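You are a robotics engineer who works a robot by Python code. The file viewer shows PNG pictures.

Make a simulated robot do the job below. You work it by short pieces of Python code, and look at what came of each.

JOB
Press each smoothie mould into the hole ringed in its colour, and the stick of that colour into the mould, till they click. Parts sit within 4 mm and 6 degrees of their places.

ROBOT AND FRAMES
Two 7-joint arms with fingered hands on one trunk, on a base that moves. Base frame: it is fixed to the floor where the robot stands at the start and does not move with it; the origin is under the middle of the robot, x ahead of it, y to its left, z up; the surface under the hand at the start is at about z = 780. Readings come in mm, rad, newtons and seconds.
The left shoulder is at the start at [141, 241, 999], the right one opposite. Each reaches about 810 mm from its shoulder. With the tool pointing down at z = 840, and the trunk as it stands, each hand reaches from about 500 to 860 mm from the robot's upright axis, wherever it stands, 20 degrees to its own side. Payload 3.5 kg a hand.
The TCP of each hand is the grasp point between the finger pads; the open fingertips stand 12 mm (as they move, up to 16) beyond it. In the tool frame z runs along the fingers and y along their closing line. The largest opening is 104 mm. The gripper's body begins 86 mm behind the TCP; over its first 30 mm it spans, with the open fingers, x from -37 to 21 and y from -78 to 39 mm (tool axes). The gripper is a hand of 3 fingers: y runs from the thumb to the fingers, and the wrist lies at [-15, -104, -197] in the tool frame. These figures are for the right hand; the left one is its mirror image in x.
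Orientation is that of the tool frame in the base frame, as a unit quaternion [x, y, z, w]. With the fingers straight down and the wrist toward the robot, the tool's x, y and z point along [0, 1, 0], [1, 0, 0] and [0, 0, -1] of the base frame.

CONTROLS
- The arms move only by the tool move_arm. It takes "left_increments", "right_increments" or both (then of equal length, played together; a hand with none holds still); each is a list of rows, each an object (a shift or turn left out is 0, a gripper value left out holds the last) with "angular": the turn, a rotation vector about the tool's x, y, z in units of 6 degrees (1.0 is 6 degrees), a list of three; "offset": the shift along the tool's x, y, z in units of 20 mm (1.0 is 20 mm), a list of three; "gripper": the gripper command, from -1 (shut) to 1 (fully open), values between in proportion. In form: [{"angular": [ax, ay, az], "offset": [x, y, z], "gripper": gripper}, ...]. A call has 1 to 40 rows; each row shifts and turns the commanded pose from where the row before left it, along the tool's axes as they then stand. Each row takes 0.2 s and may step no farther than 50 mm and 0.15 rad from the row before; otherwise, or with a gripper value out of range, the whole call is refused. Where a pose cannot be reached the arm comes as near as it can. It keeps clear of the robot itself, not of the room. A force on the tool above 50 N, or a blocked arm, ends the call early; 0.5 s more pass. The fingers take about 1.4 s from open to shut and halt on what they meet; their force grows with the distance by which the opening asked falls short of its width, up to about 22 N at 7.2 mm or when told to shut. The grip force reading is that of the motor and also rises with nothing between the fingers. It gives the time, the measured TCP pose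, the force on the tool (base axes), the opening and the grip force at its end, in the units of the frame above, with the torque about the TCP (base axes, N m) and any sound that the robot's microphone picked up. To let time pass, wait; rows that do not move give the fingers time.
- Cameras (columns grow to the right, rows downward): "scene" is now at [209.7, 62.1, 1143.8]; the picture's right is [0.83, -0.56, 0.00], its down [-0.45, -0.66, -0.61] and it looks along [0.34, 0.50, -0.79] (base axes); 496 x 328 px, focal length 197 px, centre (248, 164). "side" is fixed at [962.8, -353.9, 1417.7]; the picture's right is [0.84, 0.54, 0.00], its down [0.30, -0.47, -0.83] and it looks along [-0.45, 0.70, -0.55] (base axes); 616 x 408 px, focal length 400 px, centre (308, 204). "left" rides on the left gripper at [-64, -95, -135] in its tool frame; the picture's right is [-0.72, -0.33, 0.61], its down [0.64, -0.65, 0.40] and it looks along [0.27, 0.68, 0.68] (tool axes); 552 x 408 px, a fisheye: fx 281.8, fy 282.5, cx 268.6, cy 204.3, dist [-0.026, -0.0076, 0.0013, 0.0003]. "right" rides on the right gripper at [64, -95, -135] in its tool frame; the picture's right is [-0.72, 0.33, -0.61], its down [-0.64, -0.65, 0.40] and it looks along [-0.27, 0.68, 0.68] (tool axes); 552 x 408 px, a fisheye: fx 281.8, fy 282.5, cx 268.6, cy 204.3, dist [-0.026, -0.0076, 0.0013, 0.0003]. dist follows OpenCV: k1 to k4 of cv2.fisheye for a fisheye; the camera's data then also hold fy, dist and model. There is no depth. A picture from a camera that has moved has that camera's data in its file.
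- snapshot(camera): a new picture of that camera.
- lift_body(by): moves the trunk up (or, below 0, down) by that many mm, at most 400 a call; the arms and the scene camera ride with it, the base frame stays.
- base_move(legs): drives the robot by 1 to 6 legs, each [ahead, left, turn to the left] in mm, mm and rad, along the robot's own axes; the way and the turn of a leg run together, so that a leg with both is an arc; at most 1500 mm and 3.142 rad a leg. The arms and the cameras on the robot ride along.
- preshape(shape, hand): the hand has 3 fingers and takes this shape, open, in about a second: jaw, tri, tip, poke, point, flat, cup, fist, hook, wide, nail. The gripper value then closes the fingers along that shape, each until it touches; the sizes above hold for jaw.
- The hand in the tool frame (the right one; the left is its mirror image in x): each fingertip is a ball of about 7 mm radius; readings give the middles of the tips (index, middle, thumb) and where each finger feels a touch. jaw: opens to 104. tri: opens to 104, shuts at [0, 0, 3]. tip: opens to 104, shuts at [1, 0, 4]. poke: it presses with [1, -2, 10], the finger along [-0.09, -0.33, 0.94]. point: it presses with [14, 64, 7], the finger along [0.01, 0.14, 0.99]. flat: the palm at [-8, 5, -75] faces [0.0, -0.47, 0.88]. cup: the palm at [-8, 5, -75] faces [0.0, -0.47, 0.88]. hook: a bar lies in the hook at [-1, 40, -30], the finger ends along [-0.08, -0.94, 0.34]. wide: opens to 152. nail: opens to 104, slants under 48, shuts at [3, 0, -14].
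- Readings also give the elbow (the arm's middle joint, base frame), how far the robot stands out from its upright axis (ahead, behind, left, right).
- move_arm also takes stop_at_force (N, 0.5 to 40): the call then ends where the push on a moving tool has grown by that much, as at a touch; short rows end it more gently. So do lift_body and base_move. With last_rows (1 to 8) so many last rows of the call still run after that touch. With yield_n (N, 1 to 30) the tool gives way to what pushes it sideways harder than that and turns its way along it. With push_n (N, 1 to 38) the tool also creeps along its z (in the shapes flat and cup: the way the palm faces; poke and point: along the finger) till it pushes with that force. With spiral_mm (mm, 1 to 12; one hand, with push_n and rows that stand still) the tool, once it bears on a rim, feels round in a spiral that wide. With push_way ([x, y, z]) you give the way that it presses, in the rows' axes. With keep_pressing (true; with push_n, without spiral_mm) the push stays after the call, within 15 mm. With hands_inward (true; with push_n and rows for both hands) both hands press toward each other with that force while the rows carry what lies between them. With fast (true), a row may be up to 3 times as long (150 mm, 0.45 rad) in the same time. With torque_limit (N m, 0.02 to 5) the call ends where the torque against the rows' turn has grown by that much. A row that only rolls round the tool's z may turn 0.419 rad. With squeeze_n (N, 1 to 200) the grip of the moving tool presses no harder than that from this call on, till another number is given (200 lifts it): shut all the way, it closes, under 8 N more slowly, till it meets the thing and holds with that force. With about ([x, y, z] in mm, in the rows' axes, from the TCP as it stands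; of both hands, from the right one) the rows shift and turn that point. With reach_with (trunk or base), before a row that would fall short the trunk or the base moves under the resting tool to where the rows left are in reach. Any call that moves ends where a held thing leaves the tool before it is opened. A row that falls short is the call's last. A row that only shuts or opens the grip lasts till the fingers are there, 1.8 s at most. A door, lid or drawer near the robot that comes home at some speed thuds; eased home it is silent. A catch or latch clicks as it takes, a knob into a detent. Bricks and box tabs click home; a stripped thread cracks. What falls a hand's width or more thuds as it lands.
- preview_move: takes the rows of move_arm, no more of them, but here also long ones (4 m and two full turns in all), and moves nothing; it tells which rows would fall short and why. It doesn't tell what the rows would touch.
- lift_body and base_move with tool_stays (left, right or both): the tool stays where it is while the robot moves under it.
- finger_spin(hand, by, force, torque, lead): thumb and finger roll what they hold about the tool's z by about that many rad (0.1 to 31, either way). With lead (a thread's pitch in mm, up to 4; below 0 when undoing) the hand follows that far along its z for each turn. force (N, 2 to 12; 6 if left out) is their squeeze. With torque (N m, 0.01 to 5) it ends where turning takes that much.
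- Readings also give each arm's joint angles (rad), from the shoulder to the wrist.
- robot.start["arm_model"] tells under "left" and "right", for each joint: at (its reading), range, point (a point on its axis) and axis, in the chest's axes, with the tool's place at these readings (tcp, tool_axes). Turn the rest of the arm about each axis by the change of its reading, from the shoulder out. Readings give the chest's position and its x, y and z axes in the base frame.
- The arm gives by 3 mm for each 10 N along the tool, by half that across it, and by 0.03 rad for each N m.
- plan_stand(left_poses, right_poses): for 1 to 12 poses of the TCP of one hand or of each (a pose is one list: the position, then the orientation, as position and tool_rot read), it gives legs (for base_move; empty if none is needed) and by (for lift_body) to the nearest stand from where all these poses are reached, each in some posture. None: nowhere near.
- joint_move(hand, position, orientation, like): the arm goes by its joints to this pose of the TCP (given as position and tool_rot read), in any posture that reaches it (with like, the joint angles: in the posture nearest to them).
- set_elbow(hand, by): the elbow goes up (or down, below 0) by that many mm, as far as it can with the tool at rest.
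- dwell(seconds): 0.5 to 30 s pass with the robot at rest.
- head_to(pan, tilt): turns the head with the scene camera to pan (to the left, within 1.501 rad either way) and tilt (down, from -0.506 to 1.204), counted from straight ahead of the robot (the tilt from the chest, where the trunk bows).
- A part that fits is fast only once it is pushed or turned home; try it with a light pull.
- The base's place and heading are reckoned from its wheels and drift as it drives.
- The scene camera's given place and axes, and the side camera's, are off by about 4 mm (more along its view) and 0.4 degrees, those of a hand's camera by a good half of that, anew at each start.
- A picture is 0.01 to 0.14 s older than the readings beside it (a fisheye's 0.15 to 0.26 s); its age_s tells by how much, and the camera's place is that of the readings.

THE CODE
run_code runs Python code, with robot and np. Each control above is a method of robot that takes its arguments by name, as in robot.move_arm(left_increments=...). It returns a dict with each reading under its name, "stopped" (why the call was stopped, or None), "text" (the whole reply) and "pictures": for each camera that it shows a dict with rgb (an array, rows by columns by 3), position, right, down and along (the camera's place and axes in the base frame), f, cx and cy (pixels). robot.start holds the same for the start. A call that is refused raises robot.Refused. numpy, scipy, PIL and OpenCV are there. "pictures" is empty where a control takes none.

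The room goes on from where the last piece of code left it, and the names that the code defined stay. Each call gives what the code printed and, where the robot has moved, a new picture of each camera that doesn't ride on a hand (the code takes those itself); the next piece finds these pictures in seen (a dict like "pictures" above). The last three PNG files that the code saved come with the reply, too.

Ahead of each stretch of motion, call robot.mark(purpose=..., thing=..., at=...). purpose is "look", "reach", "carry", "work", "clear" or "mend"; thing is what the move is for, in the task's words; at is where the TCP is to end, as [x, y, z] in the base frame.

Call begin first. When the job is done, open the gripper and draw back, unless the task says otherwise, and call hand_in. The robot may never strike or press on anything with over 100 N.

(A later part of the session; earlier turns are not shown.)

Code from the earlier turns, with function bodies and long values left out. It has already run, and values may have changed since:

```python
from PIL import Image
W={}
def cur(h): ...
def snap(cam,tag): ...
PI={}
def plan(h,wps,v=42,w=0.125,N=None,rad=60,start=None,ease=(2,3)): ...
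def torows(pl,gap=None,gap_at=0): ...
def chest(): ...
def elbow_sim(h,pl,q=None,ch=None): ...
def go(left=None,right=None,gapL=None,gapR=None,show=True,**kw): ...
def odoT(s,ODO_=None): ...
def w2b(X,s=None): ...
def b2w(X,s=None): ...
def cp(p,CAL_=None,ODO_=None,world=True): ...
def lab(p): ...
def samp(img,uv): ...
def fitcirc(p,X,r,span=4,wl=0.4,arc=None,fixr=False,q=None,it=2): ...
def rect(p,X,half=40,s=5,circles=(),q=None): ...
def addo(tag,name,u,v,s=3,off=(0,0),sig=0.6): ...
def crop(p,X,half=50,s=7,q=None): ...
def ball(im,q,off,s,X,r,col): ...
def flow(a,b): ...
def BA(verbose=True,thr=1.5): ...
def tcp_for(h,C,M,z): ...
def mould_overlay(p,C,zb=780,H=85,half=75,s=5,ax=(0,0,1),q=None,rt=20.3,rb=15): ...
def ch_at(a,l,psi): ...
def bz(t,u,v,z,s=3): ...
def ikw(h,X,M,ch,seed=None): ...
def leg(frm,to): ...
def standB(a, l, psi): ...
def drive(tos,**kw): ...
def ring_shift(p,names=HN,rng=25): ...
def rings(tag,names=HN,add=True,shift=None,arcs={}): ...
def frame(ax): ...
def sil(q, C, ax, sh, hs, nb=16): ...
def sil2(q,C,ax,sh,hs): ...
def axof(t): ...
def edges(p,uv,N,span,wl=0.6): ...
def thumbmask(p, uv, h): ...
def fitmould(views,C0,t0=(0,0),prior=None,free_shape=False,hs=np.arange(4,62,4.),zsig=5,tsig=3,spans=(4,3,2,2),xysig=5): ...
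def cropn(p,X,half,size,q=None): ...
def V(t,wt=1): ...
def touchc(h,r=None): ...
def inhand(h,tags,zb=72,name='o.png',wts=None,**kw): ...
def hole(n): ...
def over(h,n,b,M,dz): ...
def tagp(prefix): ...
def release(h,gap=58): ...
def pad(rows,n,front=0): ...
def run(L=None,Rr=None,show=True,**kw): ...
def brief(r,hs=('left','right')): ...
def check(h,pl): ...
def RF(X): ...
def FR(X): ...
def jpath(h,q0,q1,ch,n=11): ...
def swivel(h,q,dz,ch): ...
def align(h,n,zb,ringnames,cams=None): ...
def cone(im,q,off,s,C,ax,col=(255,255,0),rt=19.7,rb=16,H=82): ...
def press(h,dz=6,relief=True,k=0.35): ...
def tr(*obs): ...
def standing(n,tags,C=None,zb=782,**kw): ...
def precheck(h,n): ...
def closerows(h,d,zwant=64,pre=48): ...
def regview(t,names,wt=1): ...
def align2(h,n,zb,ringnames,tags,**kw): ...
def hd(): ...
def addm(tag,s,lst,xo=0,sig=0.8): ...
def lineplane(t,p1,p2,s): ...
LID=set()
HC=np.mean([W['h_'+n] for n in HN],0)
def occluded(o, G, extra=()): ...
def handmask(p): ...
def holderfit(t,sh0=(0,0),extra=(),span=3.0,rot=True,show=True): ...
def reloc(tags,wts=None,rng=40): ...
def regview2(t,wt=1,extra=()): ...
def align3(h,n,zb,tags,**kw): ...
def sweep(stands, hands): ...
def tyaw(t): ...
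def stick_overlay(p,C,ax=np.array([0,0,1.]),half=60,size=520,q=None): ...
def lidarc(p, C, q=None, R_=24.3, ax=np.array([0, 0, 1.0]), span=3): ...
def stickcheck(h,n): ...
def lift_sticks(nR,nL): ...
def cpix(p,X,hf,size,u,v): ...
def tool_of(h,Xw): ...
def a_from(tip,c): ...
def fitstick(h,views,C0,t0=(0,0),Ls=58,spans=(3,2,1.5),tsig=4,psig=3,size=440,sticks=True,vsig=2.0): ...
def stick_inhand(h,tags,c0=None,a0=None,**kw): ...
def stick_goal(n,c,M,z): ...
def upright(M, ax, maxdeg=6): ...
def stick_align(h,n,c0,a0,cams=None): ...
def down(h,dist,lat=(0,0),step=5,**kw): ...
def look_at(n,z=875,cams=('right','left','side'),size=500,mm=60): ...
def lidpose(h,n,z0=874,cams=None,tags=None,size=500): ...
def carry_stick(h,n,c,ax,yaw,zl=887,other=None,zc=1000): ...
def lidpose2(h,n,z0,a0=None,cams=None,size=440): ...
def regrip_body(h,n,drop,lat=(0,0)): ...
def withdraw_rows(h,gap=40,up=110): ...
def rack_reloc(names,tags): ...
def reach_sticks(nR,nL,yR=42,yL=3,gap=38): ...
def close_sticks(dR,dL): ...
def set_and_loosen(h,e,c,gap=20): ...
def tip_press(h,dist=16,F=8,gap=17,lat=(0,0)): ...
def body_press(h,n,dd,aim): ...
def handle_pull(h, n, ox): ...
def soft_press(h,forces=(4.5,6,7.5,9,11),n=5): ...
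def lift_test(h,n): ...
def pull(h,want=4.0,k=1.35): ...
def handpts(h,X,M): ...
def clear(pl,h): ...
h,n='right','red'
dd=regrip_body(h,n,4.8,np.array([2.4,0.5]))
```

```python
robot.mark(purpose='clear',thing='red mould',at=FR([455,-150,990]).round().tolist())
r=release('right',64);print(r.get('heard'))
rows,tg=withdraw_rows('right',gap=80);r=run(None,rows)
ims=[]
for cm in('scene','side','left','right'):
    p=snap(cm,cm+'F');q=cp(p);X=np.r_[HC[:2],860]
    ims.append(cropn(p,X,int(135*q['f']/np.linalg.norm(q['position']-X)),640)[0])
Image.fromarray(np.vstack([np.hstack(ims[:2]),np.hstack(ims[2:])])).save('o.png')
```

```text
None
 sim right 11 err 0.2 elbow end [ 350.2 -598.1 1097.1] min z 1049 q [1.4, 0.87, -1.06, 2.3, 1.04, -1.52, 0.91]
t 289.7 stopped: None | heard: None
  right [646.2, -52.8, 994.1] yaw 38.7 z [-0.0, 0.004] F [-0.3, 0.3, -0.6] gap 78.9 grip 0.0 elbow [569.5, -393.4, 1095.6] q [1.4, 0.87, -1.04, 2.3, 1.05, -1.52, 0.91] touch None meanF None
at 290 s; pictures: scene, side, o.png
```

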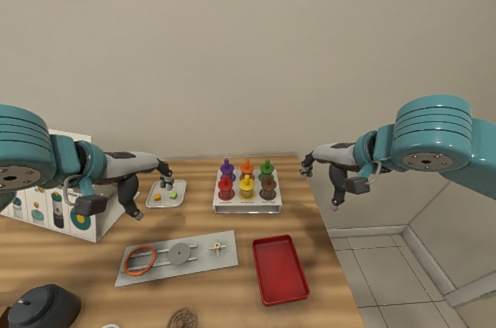

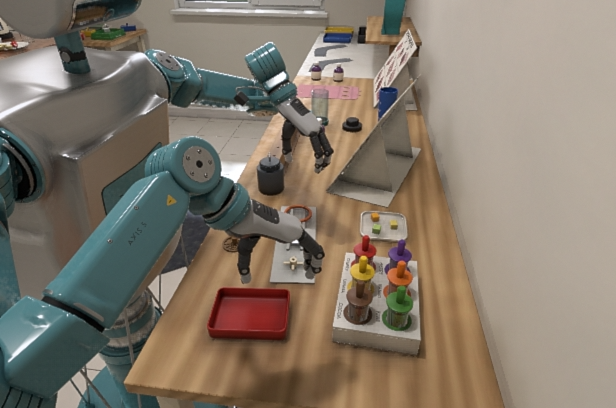

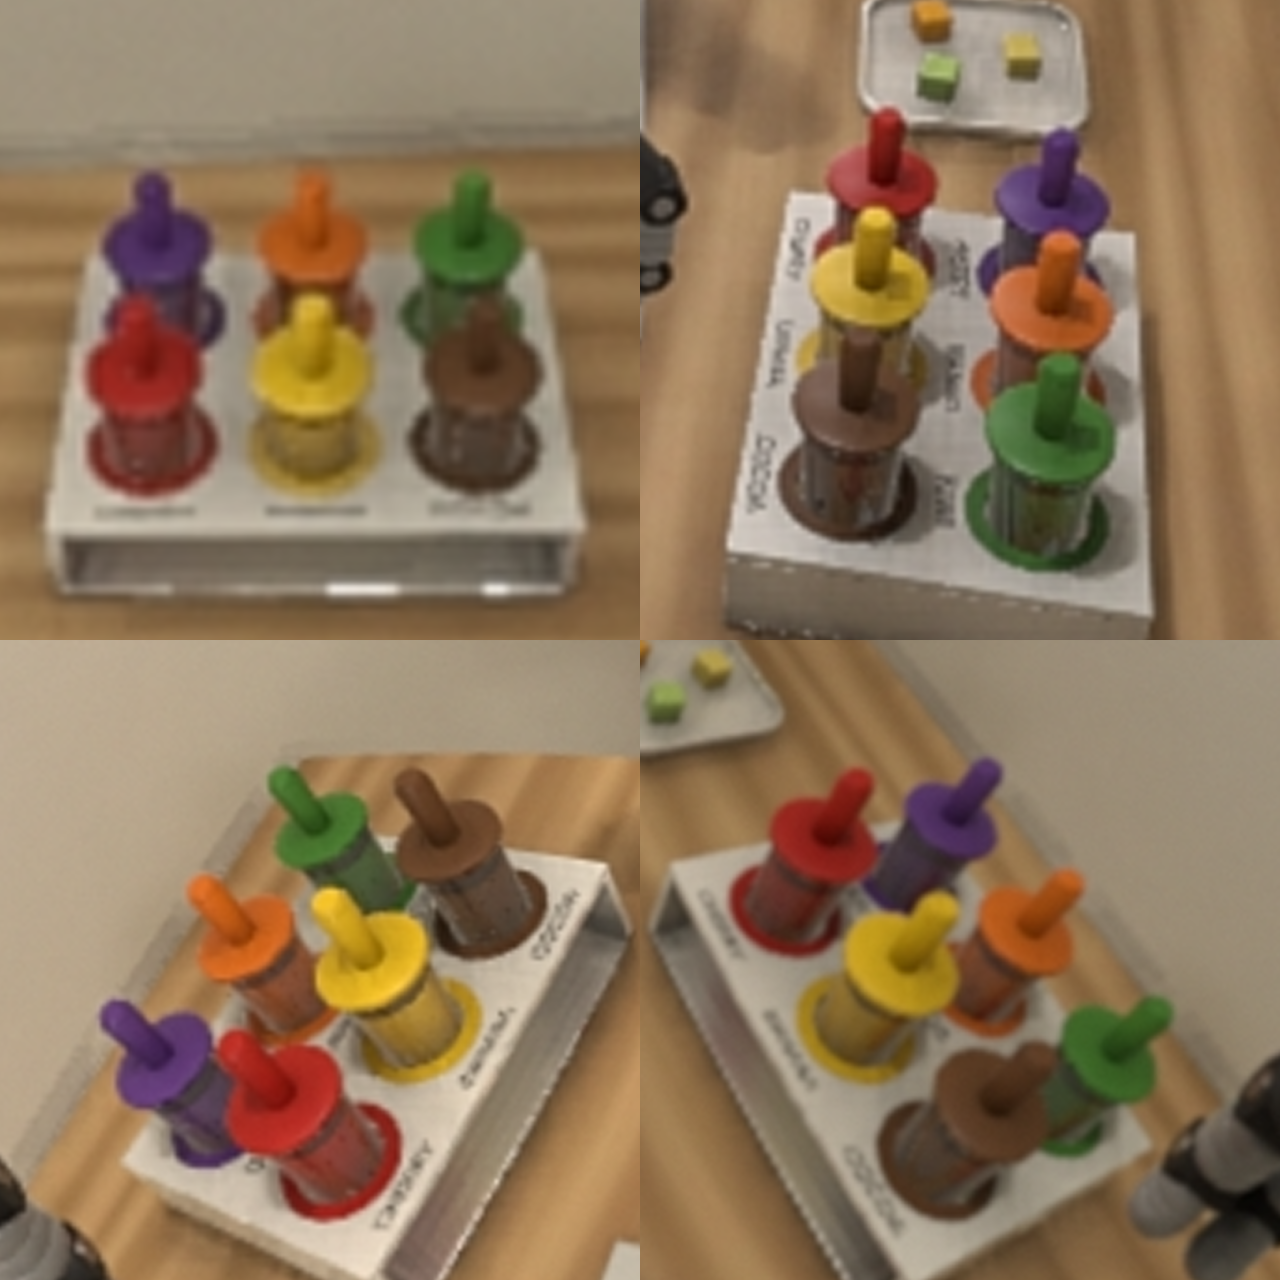

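```python
rv=[regview2(t,1,[]) for t in('leftF','rightF','sideF')];vs=[v[0] for v in rv];ims=[]
for n in['red','yellow','brown','purple','orange','green']:
    x,im=fitstick('right',vs,np.r_[W['h_'+n][:2],873.5],(0,0),sticks=False,tsig=1.5,psig=4,vsig=0.4,size=220,spans=(3,2,1.5))
    print(n,'lid-hole',(x[:2]-W['h_'+n][:2]).round(1),'z %.1f'%x[2],'tilt %.1f'%np.degrees(np.arccos(axof(x[3:])[2])));ims.append(im)
Image.fromarray(np.vstack([np.hstack(ims[i:i+2]) for i in(0,2,4)])).save('o.png')
a=np.asarray(robot.start['pictures']['side']['rgb']);b=np.asarray(PI['sideF']['rgb'])
Image.fromarray(np.hstack([a[:,180:480],b[:,180:480]]).astype('uint8')).resize((1320,898),Image.BICUBIC).save('o2.png')
```

```text
holder leftF [-0.95, 2.15, 0.01] n 139 e 0.12
  holder rightF [-2.9, -0.79, 0.01] n 144 e 0.14
  holder sideF [-1.32, -1.23, -0.0] n 111 e 0.13
red lid-hole [-0.1  0.1] z 871.9 tilt 3.0
yellow lid-hole [0. 0.] z 873.5 tilt 0.0
brown lid-hole [0.6 1. ] z 874.1 tilt 0.1
purple lid-hole [0. 0.] z 873.5 tilt 0.0
orange lid-hole [-0.9  1.7] z 872.0 tilt 0.3
green lid-hole [0. 0.] z 873.5 tilt 0.0
at 290 s; pictures: o.png, o2.png
```

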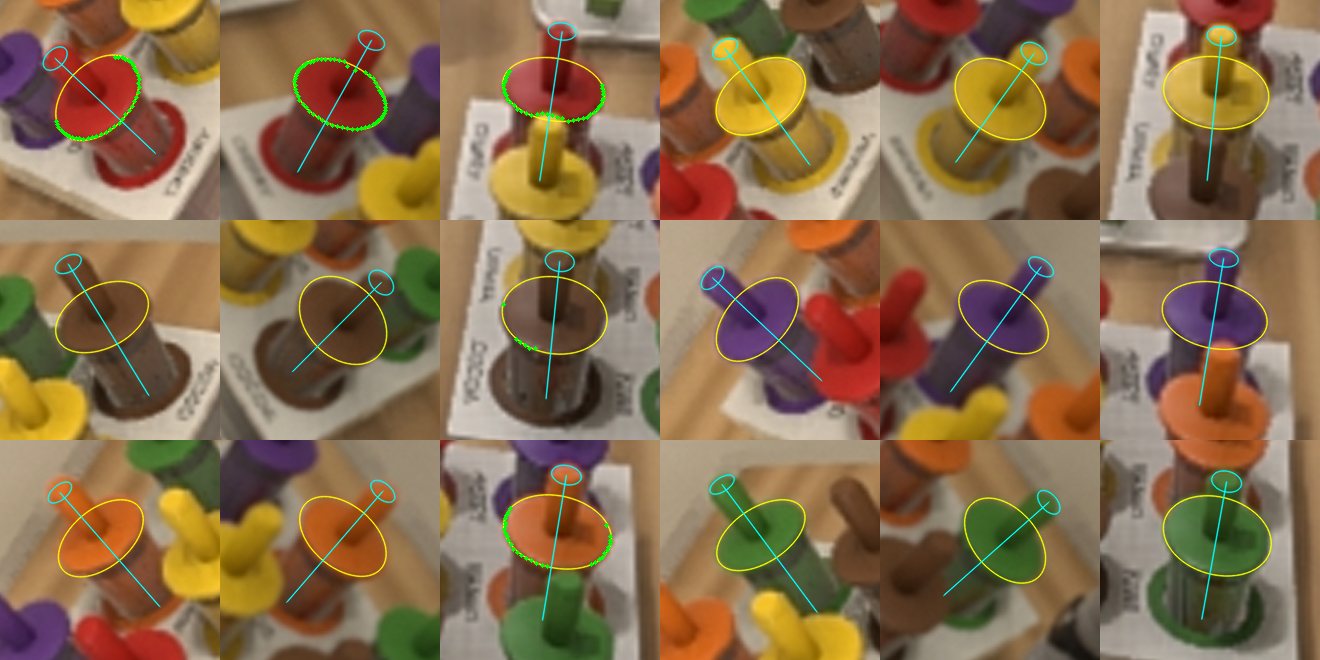

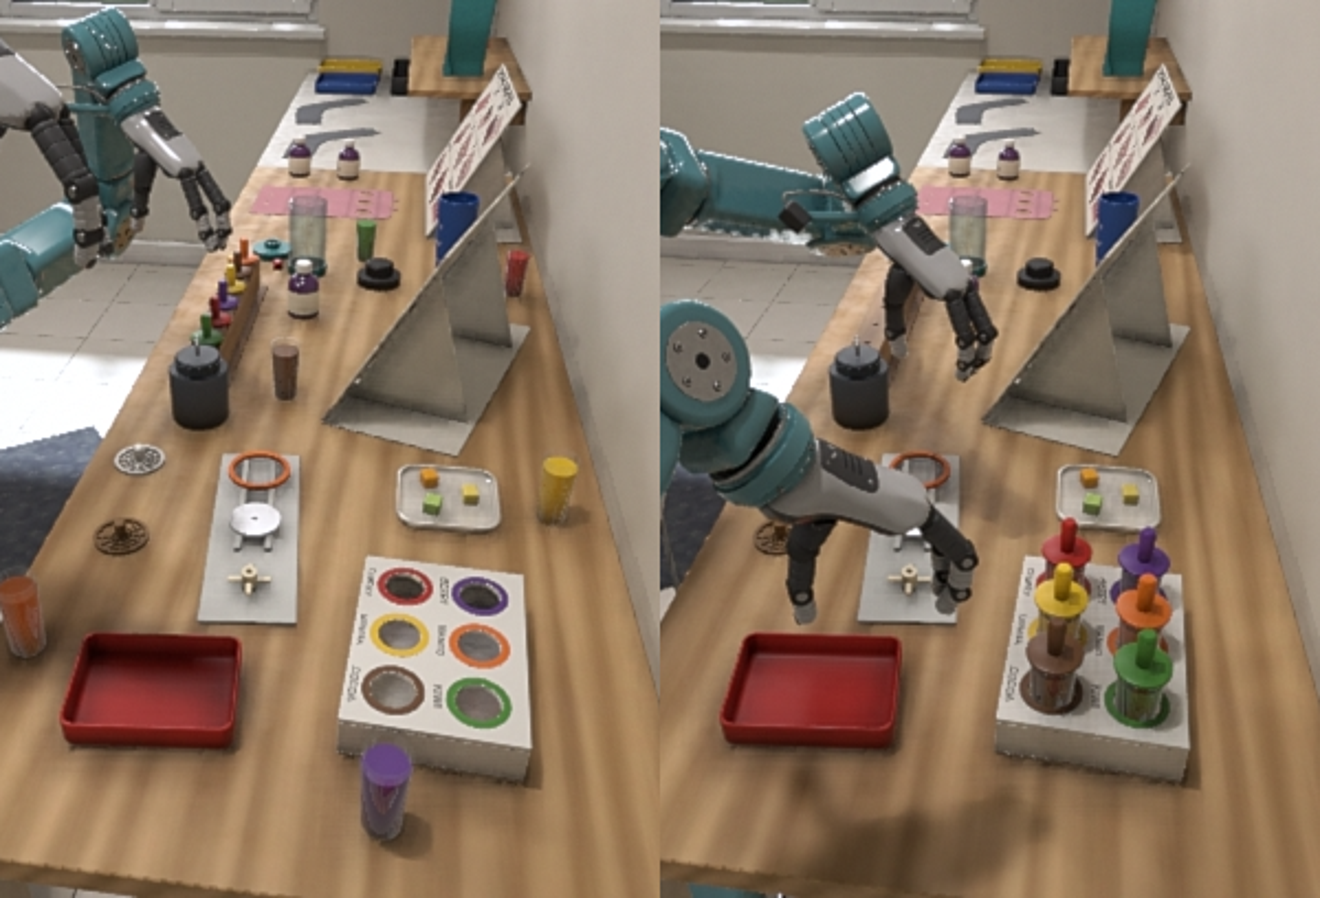

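Request:
hand_in()

```text
Handed in.
```

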